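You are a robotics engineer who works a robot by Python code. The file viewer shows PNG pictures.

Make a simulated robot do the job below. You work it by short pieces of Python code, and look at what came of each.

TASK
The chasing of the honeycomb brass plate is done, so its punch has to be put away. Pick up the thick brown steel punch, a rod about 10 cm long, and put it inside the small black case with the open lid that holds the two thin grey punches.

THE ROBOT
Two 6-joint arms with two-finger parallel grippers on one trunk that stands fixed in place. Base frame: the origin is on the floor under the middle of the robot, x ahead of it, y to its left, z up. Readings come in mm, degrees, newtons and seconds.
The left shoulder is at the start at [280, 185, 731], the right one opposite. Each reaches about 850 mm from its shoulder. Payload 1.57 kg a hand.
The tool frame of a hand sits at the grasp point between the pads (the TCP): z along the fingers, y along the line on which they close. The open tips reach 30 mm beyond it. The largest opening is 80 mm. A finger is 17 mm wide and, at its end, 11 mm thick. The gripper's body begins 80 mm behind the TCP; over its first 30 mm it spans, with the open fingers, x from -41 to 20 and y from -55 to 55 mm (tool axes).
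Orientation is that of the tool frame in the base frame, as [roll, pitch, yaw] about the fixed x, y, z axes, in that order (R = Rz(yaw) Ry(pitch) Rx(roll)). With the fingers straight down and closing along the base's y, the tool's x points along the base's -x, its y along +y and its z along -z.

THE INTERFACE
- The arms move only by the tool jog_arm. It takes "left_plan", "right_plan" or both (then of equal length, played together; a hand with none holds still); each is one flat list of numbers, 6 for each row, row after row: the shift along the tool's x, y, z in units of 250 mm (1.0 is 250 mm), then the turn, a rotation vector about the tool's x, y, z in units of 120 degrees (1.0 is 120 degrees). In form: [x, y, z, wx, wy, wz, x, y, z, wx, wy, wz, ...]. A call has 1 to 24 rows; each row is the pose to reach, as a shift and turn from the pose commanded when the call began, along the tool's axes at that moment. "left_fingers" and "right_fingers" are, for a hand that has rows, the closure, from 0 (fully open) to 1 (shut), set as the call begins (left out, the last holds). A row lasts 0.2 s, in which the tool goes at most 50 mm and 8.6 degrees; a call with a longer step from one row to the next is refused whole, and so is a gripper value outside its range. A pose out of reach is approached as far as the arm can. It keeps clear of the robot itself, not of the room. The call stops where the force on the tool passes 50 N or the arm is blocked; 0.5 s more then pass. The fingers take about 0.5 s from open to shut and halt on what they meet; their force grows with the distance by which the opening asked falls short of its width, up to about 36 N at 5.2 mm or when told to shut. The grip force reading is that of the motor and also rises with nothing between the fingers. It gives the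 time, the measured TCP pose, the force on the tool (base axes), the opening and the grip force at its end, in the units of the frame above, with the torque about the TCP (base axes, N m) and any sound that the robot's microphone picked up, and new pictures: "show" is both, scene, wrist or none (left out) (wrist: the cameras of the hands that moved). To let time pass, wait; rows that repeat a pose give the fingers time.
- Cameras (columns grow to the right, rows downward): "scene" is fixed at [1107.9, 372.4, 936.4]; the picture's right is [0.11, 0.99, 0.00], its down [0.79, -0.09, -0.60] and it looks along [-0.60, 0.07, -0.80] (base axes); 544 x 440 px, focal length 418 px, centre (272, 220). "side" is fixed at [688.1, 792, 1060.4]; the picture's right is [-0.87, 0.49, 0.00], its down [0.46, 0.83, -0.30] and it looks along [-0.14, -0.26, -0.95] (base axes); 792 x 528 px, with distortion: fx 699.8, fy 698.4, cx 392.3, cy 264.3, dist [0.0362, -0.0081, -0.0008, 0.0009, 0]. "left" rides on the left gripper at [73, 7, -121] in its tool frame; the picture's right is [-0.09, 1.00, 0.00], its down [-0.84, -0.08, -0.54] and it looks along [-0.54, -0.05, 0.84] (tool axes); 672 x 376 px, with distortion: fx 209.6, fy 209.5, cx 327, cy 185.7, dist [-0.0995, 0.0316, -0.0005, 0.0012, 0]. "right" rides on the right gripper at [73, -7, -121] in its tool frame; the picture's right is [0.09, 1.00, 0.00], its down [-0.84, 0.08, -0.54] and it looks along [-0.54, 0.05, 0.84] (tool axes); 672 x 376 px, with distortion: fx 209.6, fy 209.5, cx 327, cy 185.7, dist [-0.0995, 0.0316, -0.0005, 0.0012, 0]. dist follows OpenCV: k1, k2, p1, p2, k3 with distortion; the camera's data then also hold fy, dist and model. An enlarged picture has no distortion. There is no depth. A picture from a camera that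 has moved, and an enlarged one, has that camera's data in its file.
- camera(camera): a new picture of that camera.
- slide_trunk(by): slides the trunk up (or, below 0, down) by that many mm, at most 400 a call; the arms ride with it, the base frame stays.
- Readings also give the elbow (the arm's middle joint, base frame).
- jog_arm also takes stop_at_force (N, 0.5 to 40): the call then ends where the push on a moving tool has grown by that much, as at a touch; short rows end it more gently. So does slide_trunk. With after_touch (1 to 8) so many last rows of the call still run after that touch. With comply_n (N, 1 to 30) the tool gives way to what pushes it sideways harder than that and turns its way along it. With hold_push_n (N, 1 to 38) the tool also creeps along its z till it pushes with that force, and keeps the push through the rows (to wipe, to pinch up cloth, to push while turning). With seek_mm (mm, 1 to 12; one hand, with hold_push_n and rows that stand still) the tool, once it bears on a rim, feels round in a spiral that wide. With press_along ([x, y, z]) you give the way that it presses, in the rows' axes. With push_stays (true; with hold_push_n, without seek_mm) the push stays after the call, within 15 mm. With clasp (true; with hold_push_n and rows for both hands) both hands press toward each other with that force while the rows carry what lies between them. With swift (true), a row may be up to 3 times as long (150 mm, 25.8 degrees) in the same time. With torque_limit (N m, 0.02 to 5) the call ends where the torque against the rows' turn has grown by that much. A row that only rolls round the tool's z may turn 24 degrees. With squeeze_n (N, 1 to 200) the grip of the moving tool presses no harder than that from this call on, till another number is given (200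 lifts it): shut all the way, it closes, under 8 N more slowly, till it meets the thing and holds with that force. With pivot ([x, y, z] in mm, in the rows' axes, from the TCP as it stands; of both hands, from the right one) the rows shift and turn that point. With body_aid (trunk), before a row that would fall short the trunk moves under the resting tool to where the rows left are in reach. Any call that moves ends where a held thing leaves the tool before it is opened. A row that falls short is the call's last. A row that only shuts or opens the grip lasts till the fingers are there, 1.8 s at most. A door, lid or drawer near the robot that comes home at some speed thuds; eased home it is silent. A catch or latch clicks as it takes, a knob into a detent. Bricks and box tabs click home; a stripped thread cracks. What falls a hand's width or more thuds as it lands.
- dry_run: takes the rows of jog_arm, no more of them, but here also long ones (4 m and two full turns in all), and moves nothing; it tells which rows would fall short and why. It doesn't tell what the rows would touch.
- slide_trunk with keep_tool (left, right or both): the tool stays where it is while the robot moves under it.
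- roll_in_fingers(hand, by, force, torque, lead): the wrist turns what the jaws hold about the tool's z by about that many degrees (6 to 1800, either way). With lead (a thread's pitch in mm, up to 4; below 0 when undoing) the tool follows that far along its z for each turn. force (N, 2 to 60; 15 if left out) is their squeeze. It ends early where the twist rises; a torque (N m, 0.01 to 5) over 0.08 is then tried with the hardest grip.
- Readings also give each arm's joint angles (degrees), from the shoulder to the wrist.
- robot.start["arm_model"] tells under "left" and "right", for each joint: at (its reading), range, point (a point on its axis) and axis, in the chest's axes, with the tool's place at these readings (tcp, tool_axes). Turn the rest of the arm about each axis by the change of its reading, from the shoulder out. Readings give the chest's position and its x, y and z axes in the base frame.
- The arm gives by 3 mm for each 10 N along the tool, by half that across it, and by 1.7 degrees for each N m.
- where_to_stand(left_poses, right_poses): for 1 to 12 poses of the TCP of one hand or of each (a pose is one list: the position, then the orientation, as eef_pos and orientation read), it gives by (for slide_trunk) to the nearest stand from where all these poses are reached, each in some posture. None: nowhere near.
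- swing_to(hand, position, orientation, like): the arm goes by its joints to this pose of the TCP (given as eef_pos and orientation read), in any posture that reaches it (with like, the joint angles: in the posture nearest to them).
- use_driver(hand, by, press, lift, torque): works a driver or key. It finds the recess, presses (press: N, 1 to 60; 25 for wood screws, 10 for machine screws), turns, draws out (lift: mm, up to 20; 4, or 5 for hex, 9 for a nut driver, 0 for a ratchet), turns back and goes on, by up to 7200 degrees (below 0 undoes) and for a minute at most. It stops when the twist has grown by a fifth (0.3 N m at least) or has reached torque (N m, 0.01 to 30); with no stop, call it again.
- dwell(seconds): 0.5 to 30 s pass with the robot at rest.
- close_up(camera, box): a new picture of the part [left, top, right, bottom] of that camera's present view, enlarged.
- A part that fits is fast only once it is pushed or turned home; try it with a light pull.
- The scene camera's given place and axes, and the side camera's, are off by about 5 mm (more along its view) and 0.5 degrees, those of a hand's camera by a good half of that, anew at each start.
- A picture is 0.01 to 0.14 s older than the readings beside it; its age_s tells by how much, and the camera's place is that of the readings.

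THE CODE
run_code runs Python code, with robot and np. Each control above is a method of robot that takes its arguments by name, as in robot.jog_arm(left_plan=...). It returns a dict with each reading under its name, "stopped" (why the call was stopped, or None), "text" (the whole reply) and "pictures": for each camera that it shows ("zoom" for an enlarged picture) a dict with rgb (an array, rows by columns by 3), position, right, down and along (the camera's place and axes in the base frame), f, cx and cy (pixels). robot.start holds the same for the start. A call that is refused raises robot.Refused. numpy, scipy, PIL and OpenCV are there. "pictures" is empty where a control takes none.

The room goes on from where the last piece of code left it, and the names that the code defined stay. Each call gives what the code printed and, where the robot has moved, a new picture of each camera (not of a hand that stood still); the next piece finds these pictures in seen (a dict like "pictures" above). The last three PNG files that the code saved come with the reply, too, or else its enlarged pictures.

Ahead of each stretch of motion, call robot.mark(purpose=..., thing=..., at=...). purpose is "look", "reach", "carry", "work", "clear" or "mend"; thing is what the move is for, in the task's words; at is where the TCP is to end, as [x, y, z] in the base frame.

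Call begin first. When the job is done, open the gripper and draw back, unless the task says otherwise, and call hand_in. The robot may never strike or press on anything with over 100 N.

Request:
begin()

```text
The code runs in /workdir/runs/start0.
t: 0.0
left_eef_pos: [287.3, 566.1, 450.2]
left_orientation: [-180.0, 0.1, -179.9]
left_contact_force: [-0.2, -0.1, 0.3]
left_torque: [-0.01, 0.03, -0.02]
left_finger_gap: 79.9
left_grip_force: 0.1
left_joint angles: [88.8, 44.6, 0.0, 117.2, -0.1, 18.2, -88.7]
left_elbow: [284.1, 442.2, 940.9]
right_eef_pos: [601.4, 97.3, 473.2]
right_orientation: [-180.0, 0.0, -180.0]
right_contact_force: [0.1, -0.2, -0.3]
right_torque: [0.02, 0.0, 0.0]
right_finger_gap: 80.1
right_grip_force: 0.0
right_joint angles: [-41.2, 45.3, 0.0, 106.5, 0.0, 28.2, 41.2]
right_elbow: [472.9, -12.6, 937.9]
trunk travel left (down, up): [-326.0, 664.0]
chest position: [280.0, 0.5, 730.6]
chest axes: [[1.0, 0.0004, -0.0001], [-0.0004, 1.0, -0.0001], [0.0001, 0.0001, 1.0]]
at 0 s; pictures: scene, right, left, side
```

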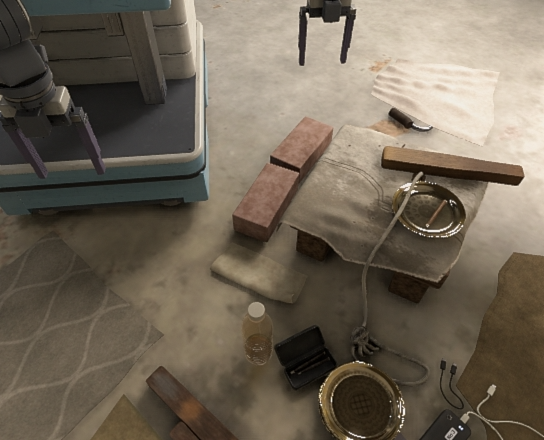

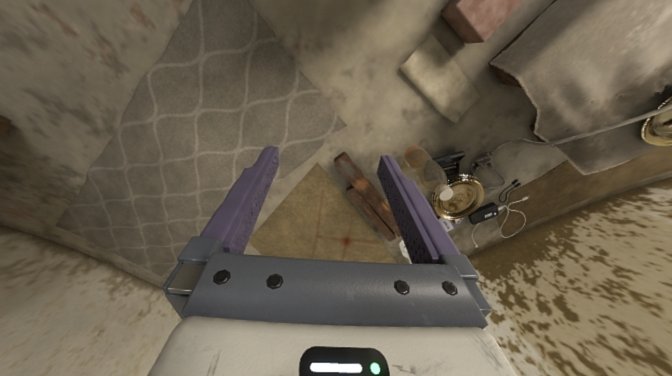

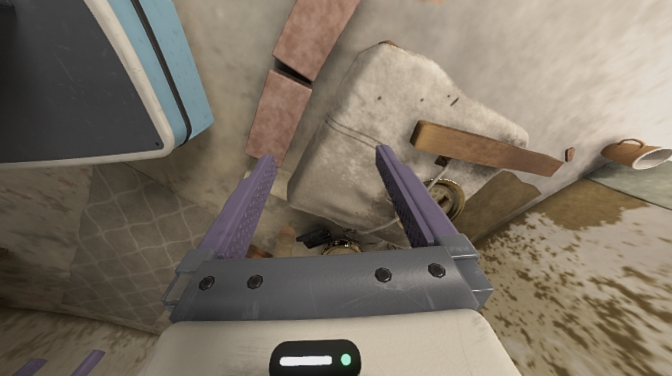

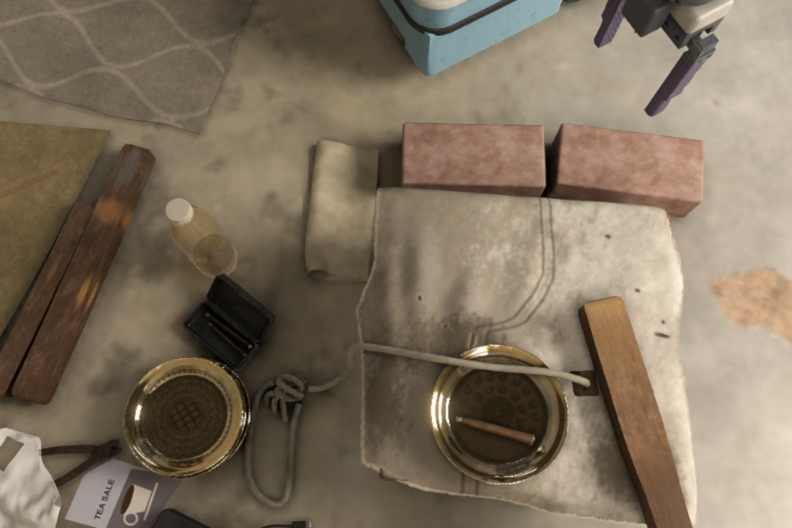

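```python
from PIL import Image
print(robot.start.keys())
print(robot.start['arm_model'])
Z={}
def cu(name,cam,box):
    r=robot.close_up(camera=cam,box=box)
    p=r['pictures']['zoom']; Z[name]=p
    Image.fromarray(p['rgb']).save(name+'.png')
    print(name,{k:(v if k!='rgb' else v.shape) for k,v in p.items()})
    return p
cu('side_plate','side',[420,330,600,500])
cu('scene_plate','scene',[380,165,480,250])
cu('side_case','side',[165,255,295,385])
```

```text
dict_keys(['stopped', 'text', 't', 'left_eef_pos', 'left_orientation', 'left_contact_force', 'left_torque', 'left_finger_gap', 'left_grip_force', 'left_joint angles', 'left_elbow', 'right_eef_pos', 'right_orientation', 'right_contact_force', 'right_torque', 'right_finger_gap', 'right_grip_force', 'right_joint angles', 'right_elbow', 'trunk travel left (down, up)', 'chest position', 'chest axes', 'pictures', 'arm_model'])
{'left': {'at': [88.81, 44.57, 0.0, 117.21, -0.09, 18.19, -88.72], 'range': [[-112.0, 112.0], [-18.0, 155.0], [0.0, 0.0], [2.0, 147.0], [-164.0, 164.0], [-115.0, 115.0], [-172.0, 172.0]], 'point': [[0.0, 184.9, -99.9], [-0.1, 184.9, 0.1], [1.4, 254.1, 70.4], [5.3, 440.7, 209.4], [6.6, 503.6, 131.9], [7.9, 565.6, -56.3], [7.8, 565.6, -126.3]], 'axis': [[-0.0001, -0.0001, 1.0], [-0.9998, 0.0208, -0.0001], [0.0, 0.0, 0.0], [-0.9998, 0.0208, -0.0001], [-0.0066, -0.3128, 0.9498], [-0.9998, 0.0223, 0.0004], [0.0004, -0.0007, 1.0]], 'slides': [False, False, False, False, False, False, False], 'tcp': [7.8, 565.7, -281.3], 'tool_axes': [[-1.0, 0.0, 0.0004], [0.0, 1.0, 0.0007], [-0.0004, 0.0007, -1.0]]}, 'right': {'at': [-41.25, 45.3, 0.0, 106.52, -0.01, 28.18, 41.23], 'range': [[-112.0, 112.0], [-18.0, 155.0], [0.0, 0.0], [2.0, 147.0], [-164.0, 164.0], [-115.0, 115.0], [-172.0, 172.0]], 'point': [[0.0, -185.1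, -99.9], [-0.1, -185.1, 0.1], [52.6, -138.9, 69.4], [194.3, -14.7, 206.0], [251.0, 35.0, 140.6], [321.3, 96.7, -34.0], [321.3, 96.7, -104.0]], 'axis': [[0.0001, 0.0001, -1.0], [-0.6593, 0.7519, 0.0], [0.0, 0.0, 0.0], [-0.6593, 0.7519, 0.0], [0.3551, 0.3114, -0.8814], [-0.6594, 0.7518, 0.0], [0.0002, 0.0001, -1.0]], 'slides': [False, False, False, False, False, False, False], 'tcp': [321.4, 96.7, -259.0], 'tool_axes': [[-1.0, -0.0004, -0.0002], [-0.0004, 1.0, 0.0001], [0.0002, 0.0001, -1.0]]}}
side_plate {'position': array([ 688.1,  792. , 1060.4]), 'right': array([-0.8741,  0.4857,  0.    ]), 'down': array([ 0.4636,  0.8343, -0.2983]), 'along': array([-0.1449, -0.2607, -0.9545]), 'f': 2159.0, 'cx': 34.4, 'cy': -202.7, 'age_s': 0.112, 'rgb': (524, 792, 3)}
scene_plate {'position': array([1107.9,  372.4,  936.4]), 'right': array([0.1106, 0.9939, 0.    ]), 'down': array([ 0.7921, -0.0881, -0.604 ]), 'along': array([-0.6003,  0.0668, -0.797 ]), 'f': 2163.5, 'cx': -545.9, 'cy': 284.7, 'age_s': 0.121, 'rgb': (440, 544, 3)}
side_case {'position': array([ 688.1,  792. , 1060.4]), 'right': array([-0.8741,  0.4857,  0.    ]), 'down': array([ 0.4636,  0.8343, -0.2983]), 'along': array([-0.1449, -0.2607, -0.9545]), 'f': 2817.0, 'cx': 1047.7, 'cy': 37.3, 'age_s': 0.112, 'rgb': (524, 792, 3)}
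at 0 s; pictures: side_plate.png, scene_plate.png, side_case.png
```

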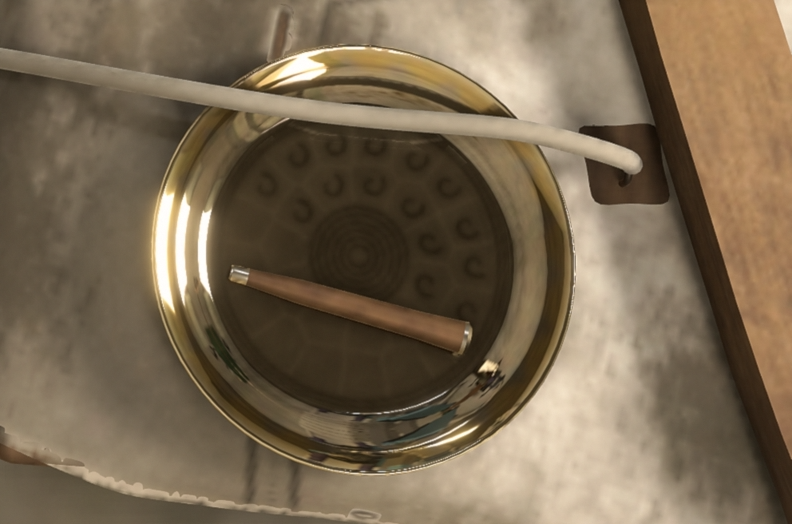

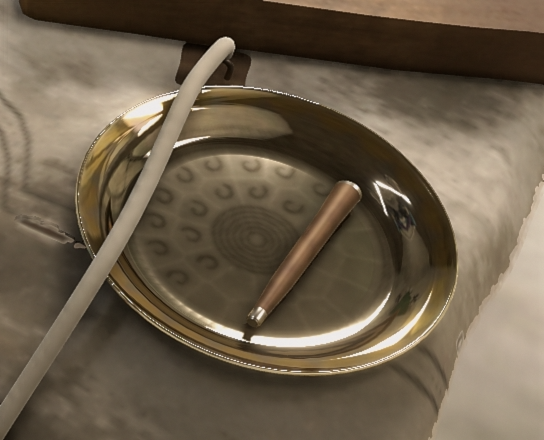

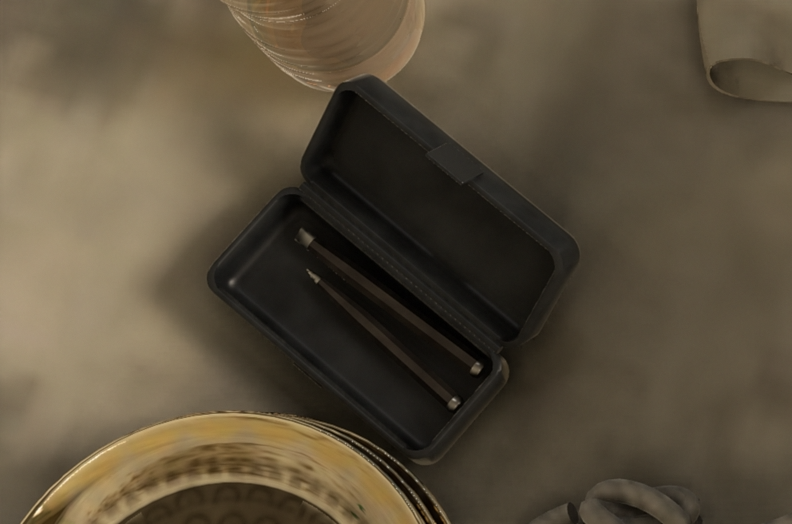

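```python
def bright(name,g=0.55,s=1):
    a=Z[name]['rgb'].astype(float)/255
    im=Image.fromarray((255*a**g).astype(np.uint8))
    if s!=1: im=im.resize((im.width*s,im.height*s),Image.BICUBIC)
    im.save(name+'_b.png')
cu('scene_ctx','scene',[220,280,420,440])
cu('scene_case','scene',[262,318,352,396]); bright('scene_case',0.55,2)
bright('side_case',0.55,2)
```

```text
scene_ctx {'position': array([1107.9,  372.4,  936.4]), 'right': array([0.1106, 0.9939, 0.    ]), 'down': array([ 0.7921, -0.0881, -0.604 ]), 'along': array([-0.6003,  0.0668, -0.797 ]), 'f': 1136.8, 'cx': 141.4, 'cy': -158.4, 'age_s': 0.121, 'rgb': (440, 544, 3)}
scene_case {'position': array([1107.9,  372.4,  936.4]), 'right': array([0.1106, 0.9939, 0.    ]), 'down': array([ 0.7921, -0.0881, -0.604 ]), 'along': array([-0.6003,  0.0668, -0.797 ]), 'f': 2357.7, 'cx': 74.6, 'cy': -552.8, 'age_s': 0.121, 'rgb': (440, 544, 3)}
at 0 s; pictures: scene_case.png, scene_case_b.png, side_case_b.png
```

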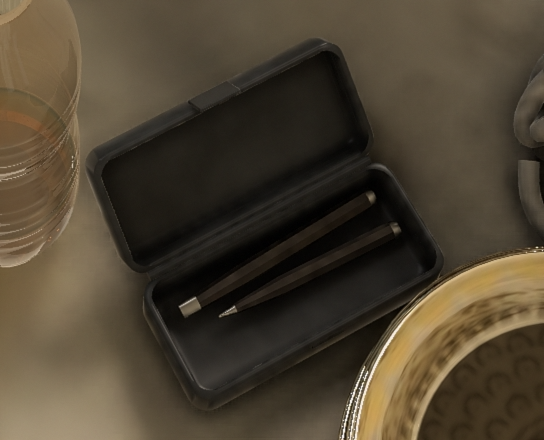

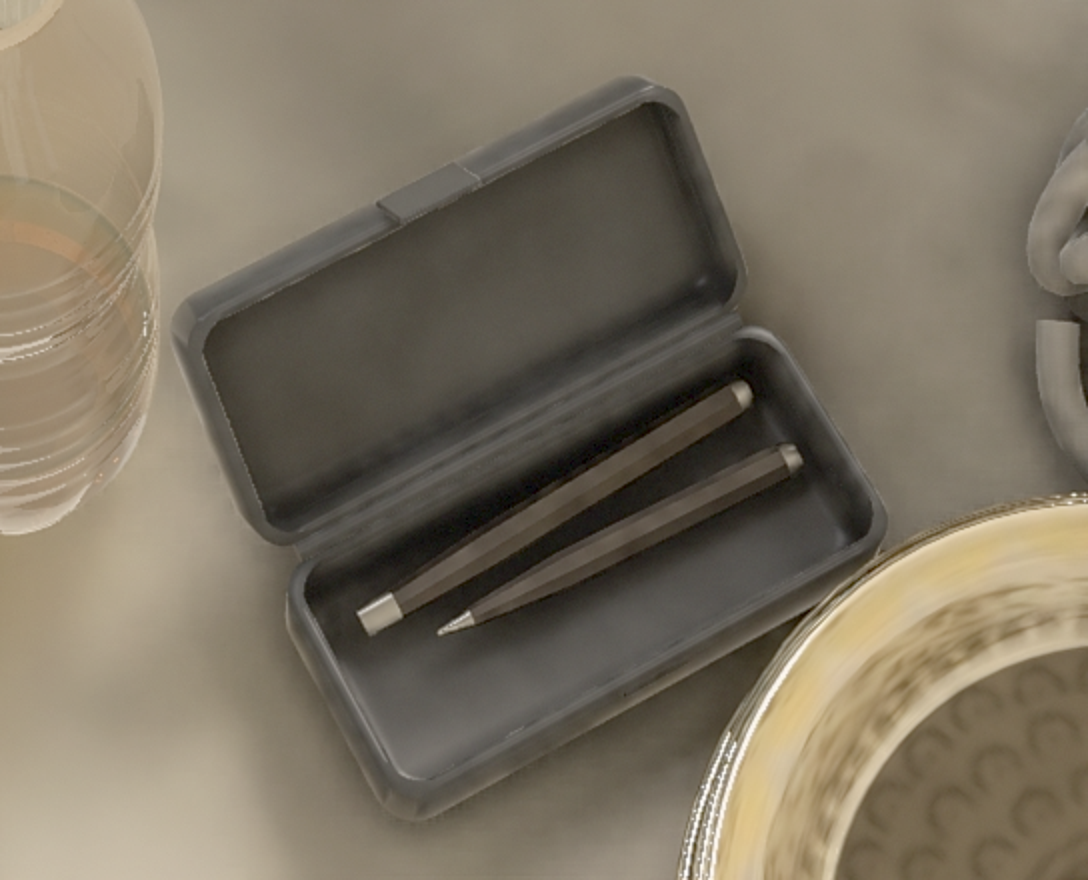

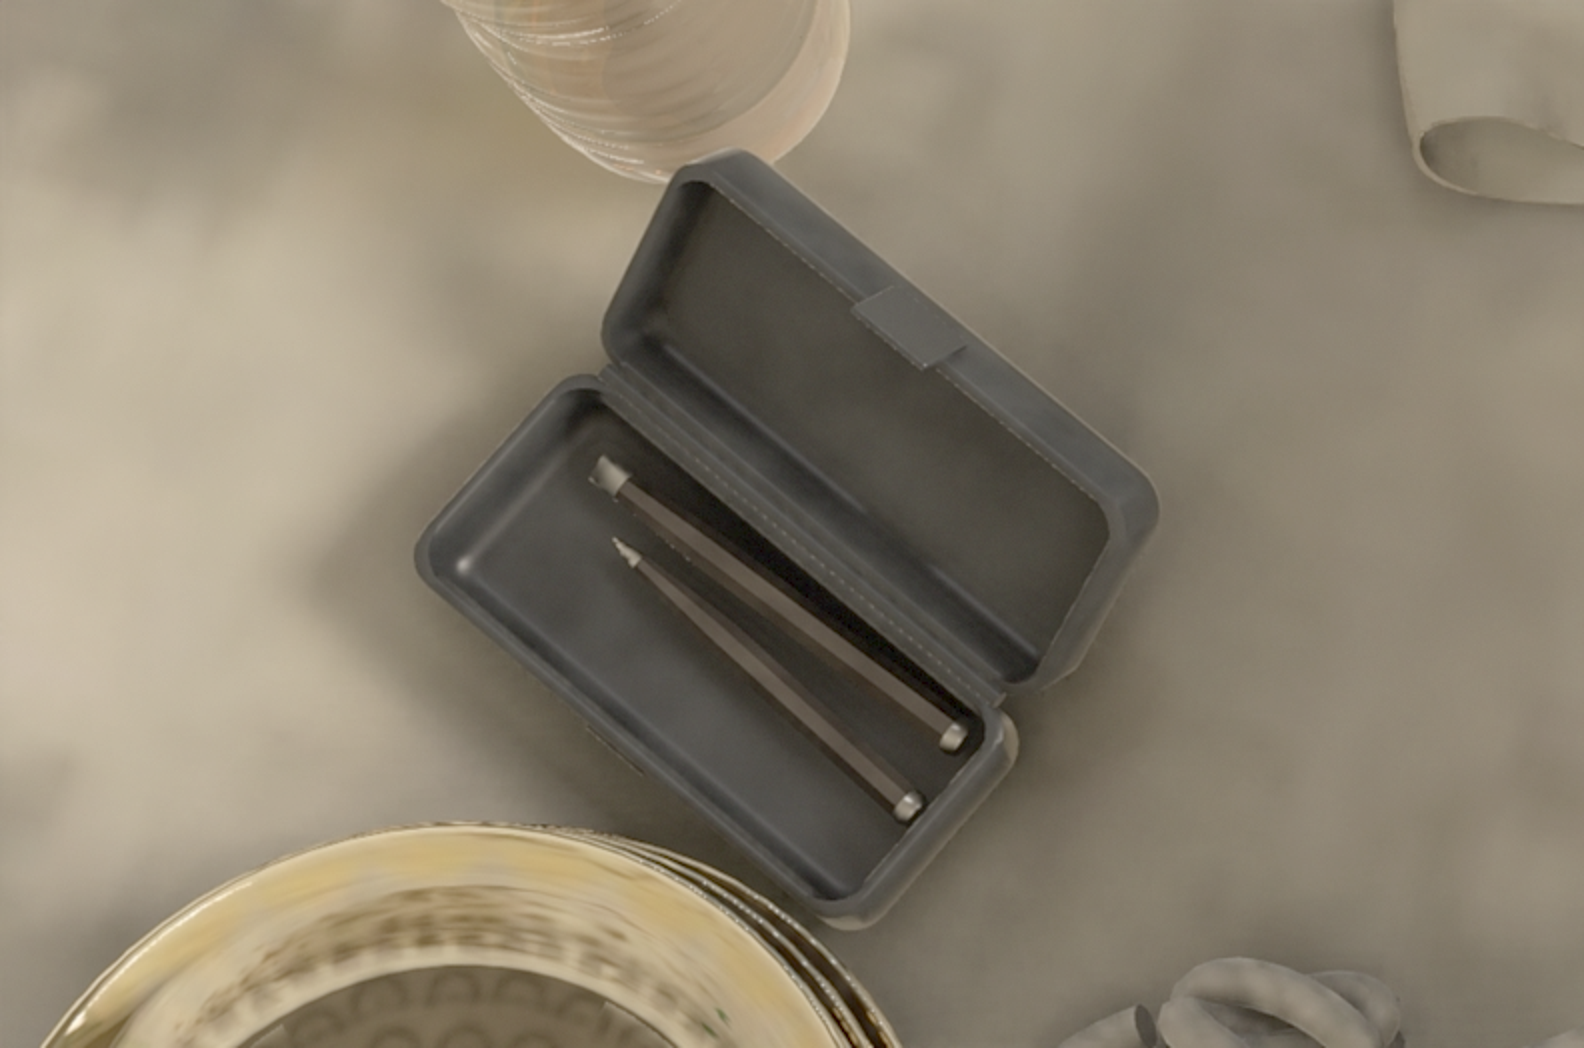

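```python
np.set_printoptions(precision=1,suppress=True)
def ray(p,u,v):
    d=np.array(p['along'])+np.array(p['right'])*(u-p['cx'])/p['f']+np.array(p['down'])*(v-p['cy'])/p['f']
    return np.array(p['position'],float),d/np.linalg.norm(d)
def tri(*rs):
    A=np.zeros((3,3));b=np.zeros(3)
    for o,d in rs:
        M=np.eye(3)-np.outer(d,d);A+=M;b+=M@o
    x=np.linalg.solve(A,b)
    return x,[round(float(np.linalg.norm(np.cross(x-o,d))),1) for o,d in rs]
def onz(r,z):
    o,d=r; return o+d*(z-o[2])/d[2]
def proj(p,X):
    d=np.array(X)-p['position']; z=d@p['along']
    return np.array([p['cx']+p['f']*(d@p['right'])/z,p['cy']+p['f']*(d@p['down'])/z])
sp,cp,sc,cc=Z['side_plate'],Z['scene_plate'],Z['side_case'],Z['scene_case']
for n,a,b in [('tip',(231,273),(253,322)),('tipband',(248,278),(260,311)),('head',(468,339),(350,188)),('platecentre',(358,256),(255,239)),('ropeend',(636,164),(228,44))]:
    print(n,*tri(ray(sp,*a),ray(cp,*b)))
for n,a,b in [('chisel tip',(596,468),(364,622)),('point',(613,539),(438,634)),('h1',(954,738),(742,395)),('h2',(909,807),(792,458)),
  ('latchL',(853,312),(399,222)),('latchR',(925,368),(482,183)),
  ('rim front left',(428,568),(410,785)),('rim front right',(848,903),(878,525)),('rim back left',(580,383),(297,582)),('rim back right',(996,715),(760,333)),('lid topL',(690,175),(205,335)),('lid topR',(1118,515),(665,95))]:
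    print(n,*tri(ray(sc,a[0]/2,a[1]/2),ray(cc,b[0]/2,b[1]/2)))
cu('side_ctx','side',[100,170,340,500])
cu('scene_ctx2','scene',[330,120,544,300])
```

```text
tip [589.7 770.6 181. ] [9.7, 9.7]
tipband [584.7 775.5 181.4] [9.5, 9.5]
head [521.5 838.6 181.7] [10.4, 10.4]
platecentre [541.1 789.7 175.7] [9.9, 9.9]
ropeend [425.1 814.1 179.4] [11.3, 11.3]
chisel tip [823.3 439.7   6.5] [8.1, 8.1]
point [826.6 453.6   5.2] [8.3, 8.3]
h1 [786.7 520.4   5.6] [8.8, 8.8]
h2 [800.  528.    4.9] [8.9, 8.9]
latchL [763.6 452.9  56.2] [8.2, 8.2]
latchR [757.1 469.6  56.4] [9.0, 9.0]
rim front left [857.5 444.1  15.2] [7.1, 7.1]
rim front right [817.1 540.7  12.4] [9.1, 9.1]
rim back left [817.7 427.   17.8] [8.2, 8.2]
rim back right [777.7 523.9  16.4] [9.8, 9.8]
lid topL [779.4 413.   51.4] [8.7, 8.7]
lid topR [739.2 509.2  47.1] [9.5, 9.5]
side_ctx {'position': array([ 688.1,  792. , 1060.4]), 'right': array([-0.9,  0.5,  0. ]), 'down': array([ 0.5,  0.8, -0.3]), 'along': array([-0.1, -0.3, -1. ]), 'f': 1111.3, 'cx': 636.0, 'cy': 149.8, 'age_s': 0.112, 'rgb': (524, 792, 3)}
scene_ctx2 {'position': array([1107.9,  372.4,  936.4]), 'right': array([0.1, 1. , 0. ]), 'down': array([ 0.8, -0.1, -0.6]), 'along': array([-0.6,  0.1, -0.8]), 'f': 1021.6, 'cx': -120.9, 'cy': 244.4, 'age_s': 0.121, 'rgb': (440, 544, 3)}
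at 0 s; pictures: side_ctx.png, scene_ctx2.png
```

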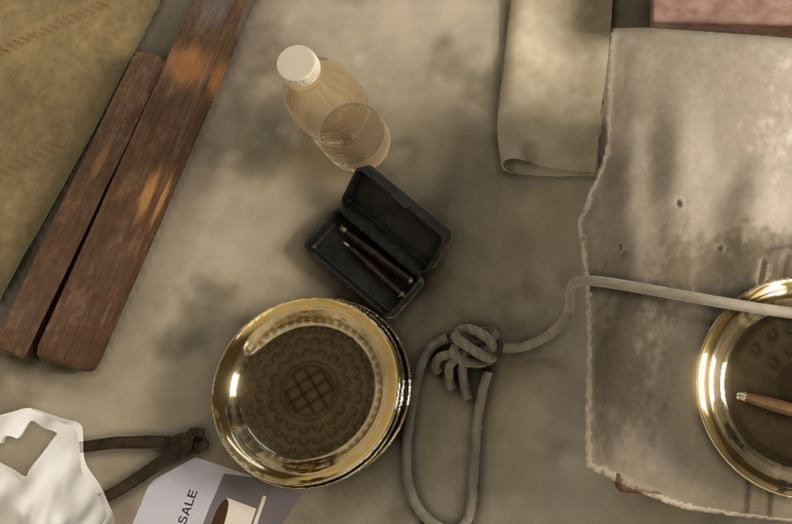

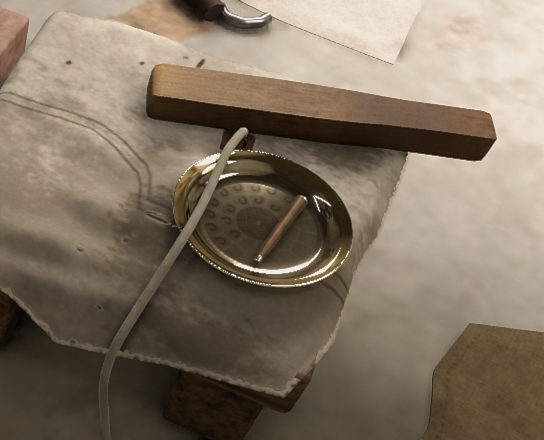

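View /workdir/runs/start0/scene_ctx.png

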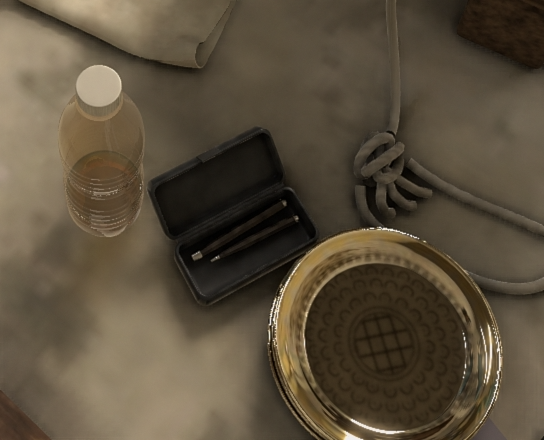

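```python
np.set_printoptions(precision=4,suppress=True)
for k,p in robot.start['pictures'].items():
    print(k,{a:(b if a!='rgb' else b.shape) for a,b in p.items()})
cu('left_a','left',[270,195,390,265]); bright('left_a',0.6,2)
cu('left_b','left',[400,145,510,235]); bright('left_b',0.7,2)
cu('right_a','right',[400,130,530,230]); bright('right_a',0.6,2)
import os
for n in ['left_a','left_b','right_a']: os.remove(n+'.png')
```

```text
scene {'position': array([1107.9,  372.4,  936.4]), 'right': array([0.1106, 0.9939, 0.    ]), 'down': array([ 0.7921, -0.0881, -0.604 ]), 'along': array([-0.6003,  0.0668, -0.797 ]), 'f': 417.9, 'cx': 272.0, 'cy': 220.0, 'age_s': 0.121, 'rgb': (440, 544, 3)}
right {'position': array([528.6,  91.8, 591.8]), 'right': array([-0.0934,  0.9957, -0.0011]), 'down': array([0.8368, 0.0792, 0.5417]), 'along': array([ 0.5395,  0.0497, -0.8406]), 'f': 209.6, 'cx': 327.0, 'cy': 185.7, 'fy': 209.5, 'dist': array([-0.0995,  0.0316, -0.0005,  0.0012,  0.    ]), 'model': 'radial', 'age_s': 0.089, 'rgb': (376, 672, 3)}
left {'position': array([216.1, 572.3, 569.9]), 'right': array([0.092 , 0.9958, 0.0004]), 'down': array([ 0.8376, -0.0776,  0.5407]), 'along': array([ 0.5385, -0.0494, -0.8412]), 'f': 209.6, 'cx': 327.0, 'cy': 185.7, 'fy': 209.5, 'dist': array([-0.0995,  0.0316, -0.0005,  0.0012,  0.    ]), 'model': 'radial', 'age_s': 0.091, 'rgb': (376, 672, 3)}
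side {'position': array([ 688.1,  792. , 1060.4]), 'right': array([-0.8741,  0.4857,  0.    ]), 'down': array([ 0.4636,  0.8343, -0.2983]), 'along': array([-0.1449, -0.2607, -0.9545]), 'f': 699.8, 'cx': 392.3, 'cy': 264.3, 'fy': 698.4, 'dist': array([ 0.0362, -0.0081, -0.0008,  0.0009,  0.    ]), 'model': 'radial', 'age_s': 0.112, 'rgb': (528, 792, 3)}
left_a {'position': array([216.1, 572.3, 569.9]), 'right': array([0.092 , 0.9958, 0.0004]), 'down': array([ 0.8376, -0.0776,  0.5407]), 'along': array([ 0.5385, -0.0494, -0.8412]), 'f': 1100.9, 'cx': 320.1, 'cy': -48.9, 'age_s': 0.091, 'rgb': (378, 672, 3)}
left_b {'position': array([216.1, 572.3, 569.9]), 'right': array([0.092 , 0.9958, 0.0004]), 'down': array([ 0.8376, -0.0776,  0.5407]), 'along': array([ 0.5385, -0.0494, -0.8412]), 'f': 824.0, 'cx': -192.8, 'cy': 170.2, 'age_s': 0.091, 'rgb': (378, 672, 3)}
right_a {'position': array([528.6,  91.8, 591.8]), 'right': array([-0.0934,  0.9957, -0.0011]), 'down': array([0.8368, 0.0792, 0.5417]), 'along': array([ 0.5395,  0.0497, -0.8406]), 'f': 735.2, 'cx': -176.0, 'cy': 209.7, 'age_s': 0.089, 'rgb': (378, 672, 3)}
at 0 s; pictures: left_a_b.png, left_b_b.png, right_a_b.png
```

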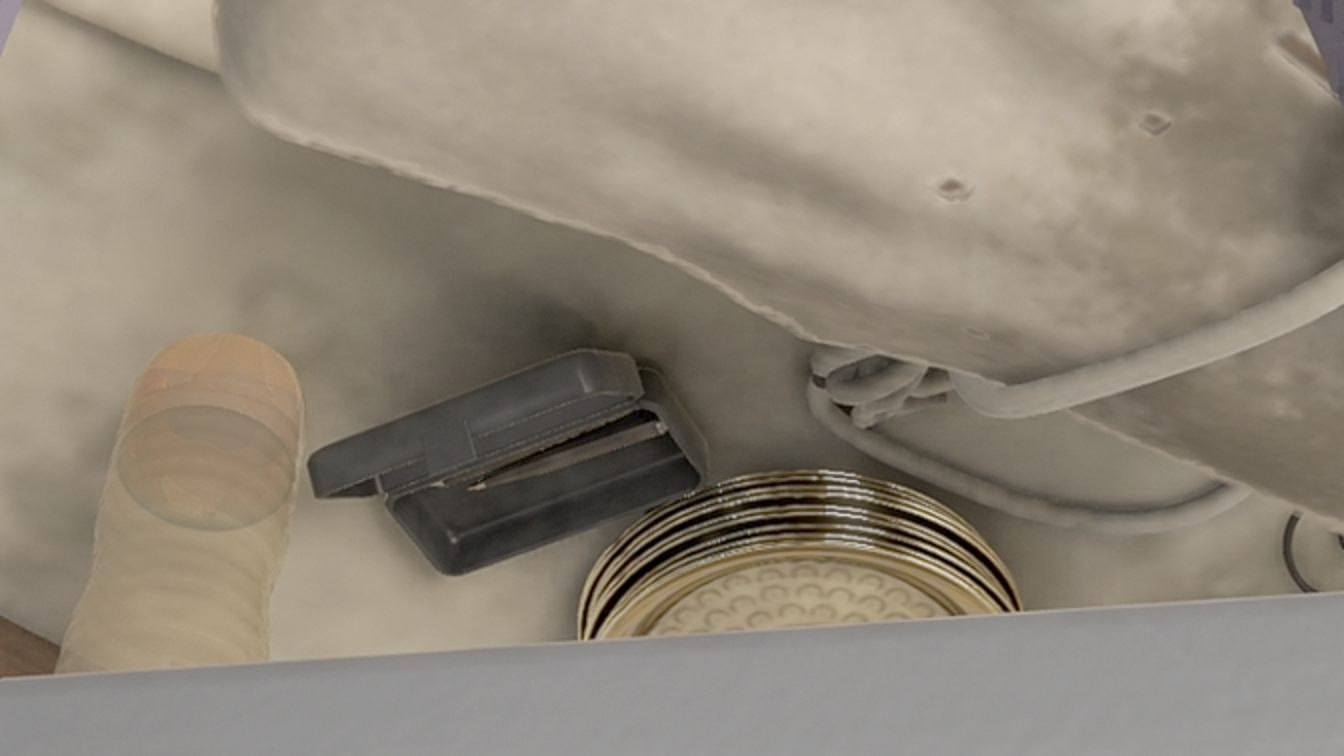

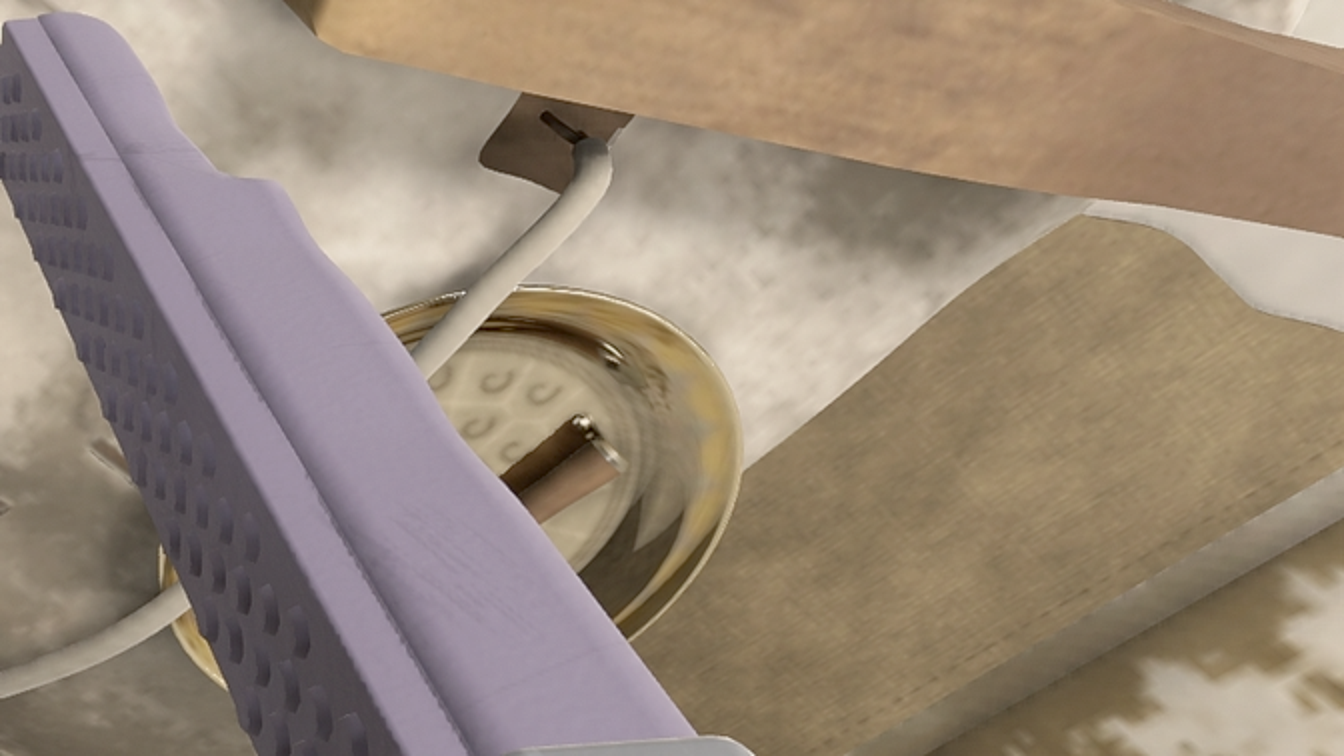

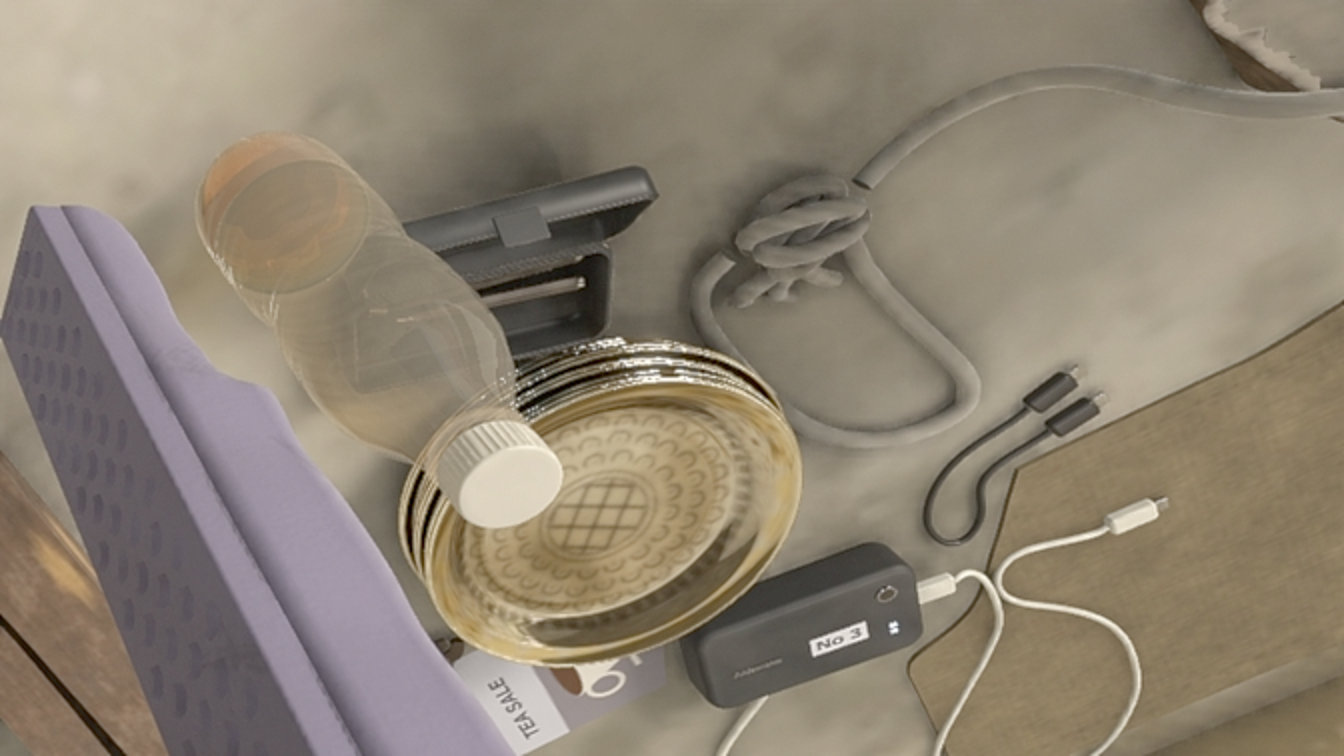

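```python
def cu2(name,cam,box,g=0.7,s=2):
    r=robot.close_up(camera=cam,box=box)
    p=r['pictures']['zoom']; Z[name]=p
    bright(name,g,s); return p
cu2('side_f','side',[570,0,740,130],s=1);cu2('scene_fl','scene',[285,0,370,75],s=2);cu2('scene_fr','scene',[0,90,120,190],s=2)
for n,h in [('side_f','left'),('scene_fl','left'),('scene_fr','right')]:
    P=np.array(robot.start[h+'_eef_pos'])
    print(n,[proj(Z[n],P+[0,s*40,-30]) for s in (-1,1)])
```

```text
side_f [array([192.155 , 231.2321]), array([369.9809, 470.2541])]
scene_fl [array([112.6873, 347.3403]), array([323.7234, 334.0301])]
scene_fr [array([192.5561, 366.5103]), array([415.0144, 349.101 ])]
at 0 s; pictures: side_f_b.png, scene_fl_b.png, scene_fr_b.png
```

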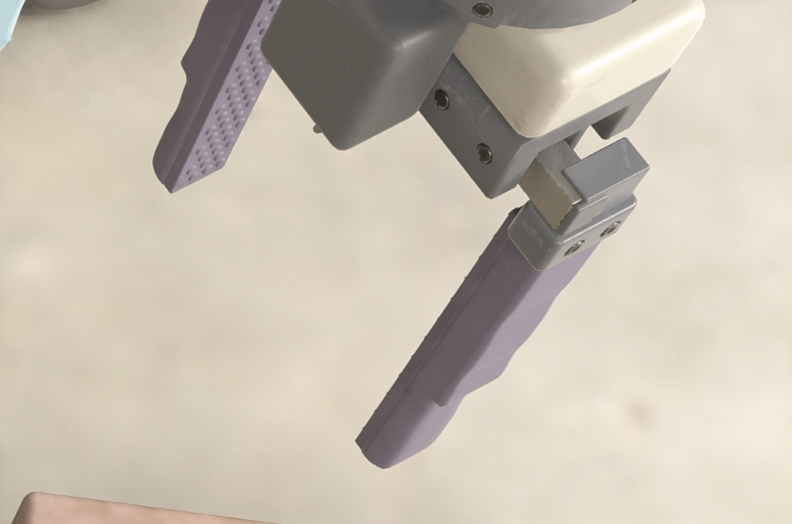

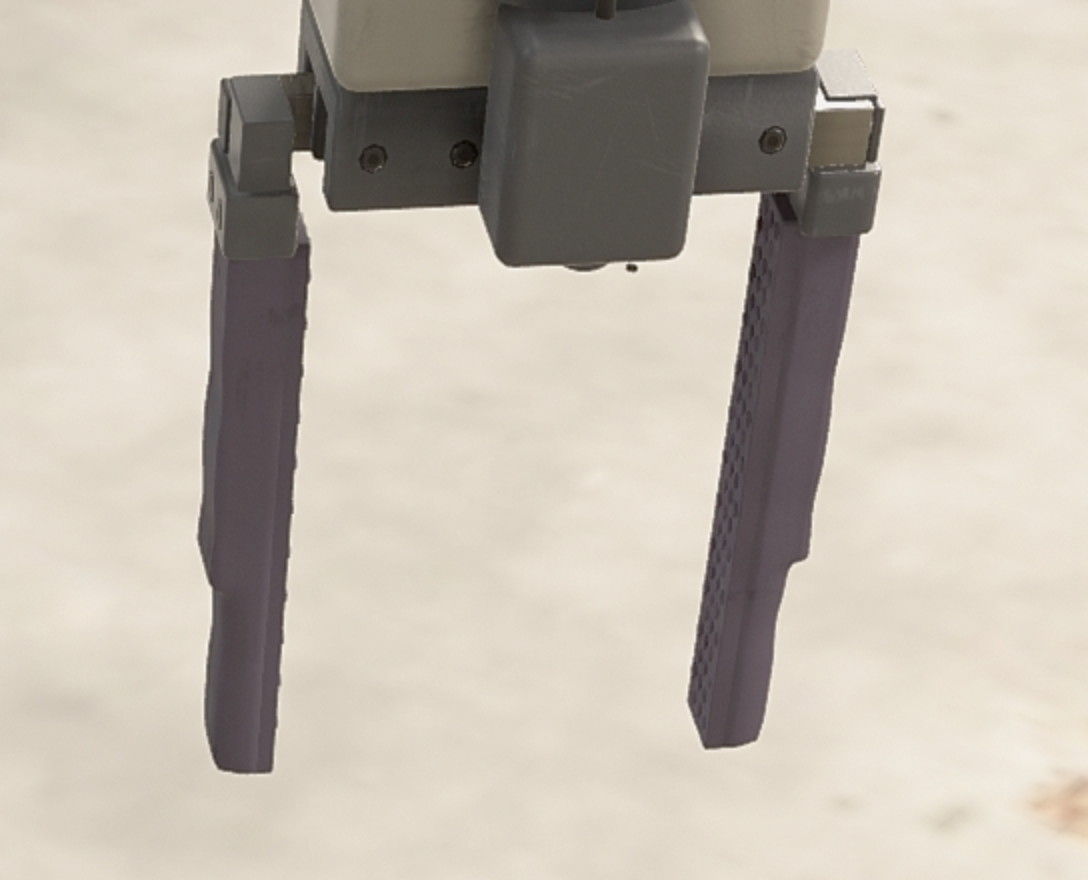

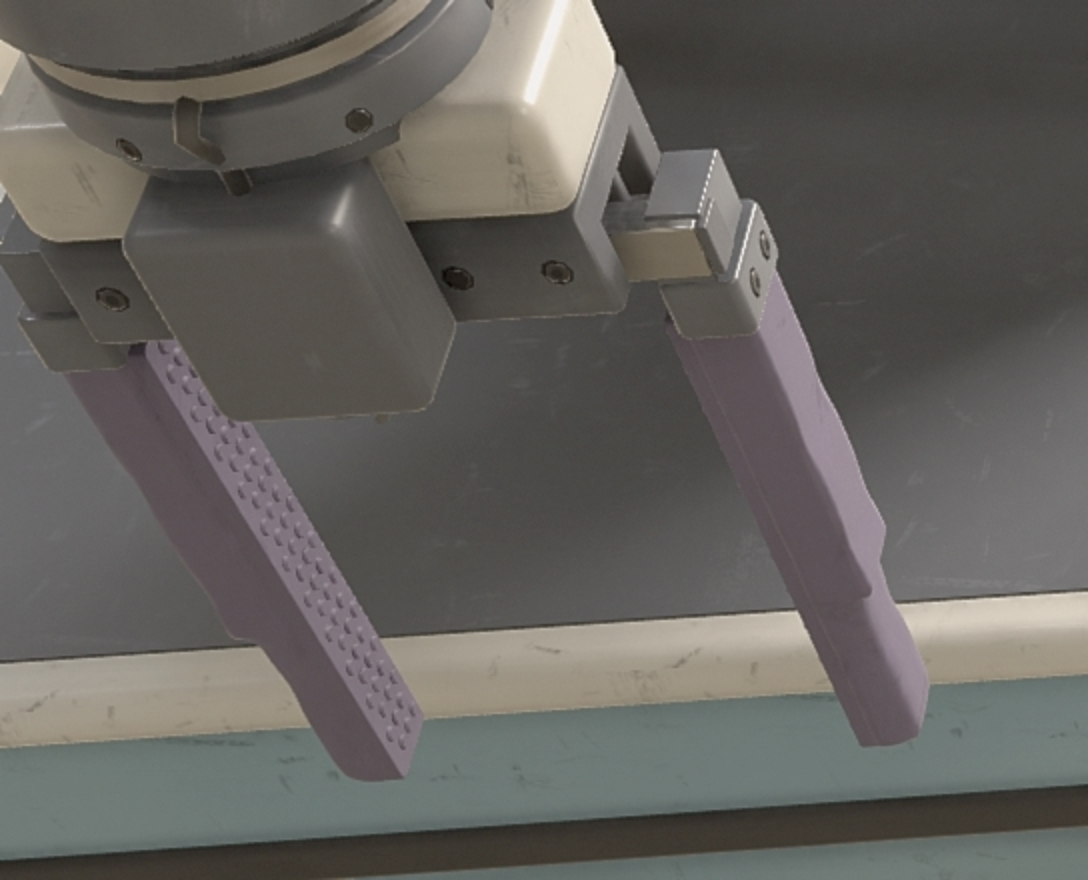

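```python
cu2('left_f','left',[240,125,420,215],s=2);cu2('side_cloth','side',[345,180,700,400],g=0.9,s=2);cu2('scene_cloth','scene',[270,110,440,290],g=1.0,s=2)
```

```text
at 0 s; pictures: left_f_b.png, side_cloth_b.png, scene_cloth_b.png
```

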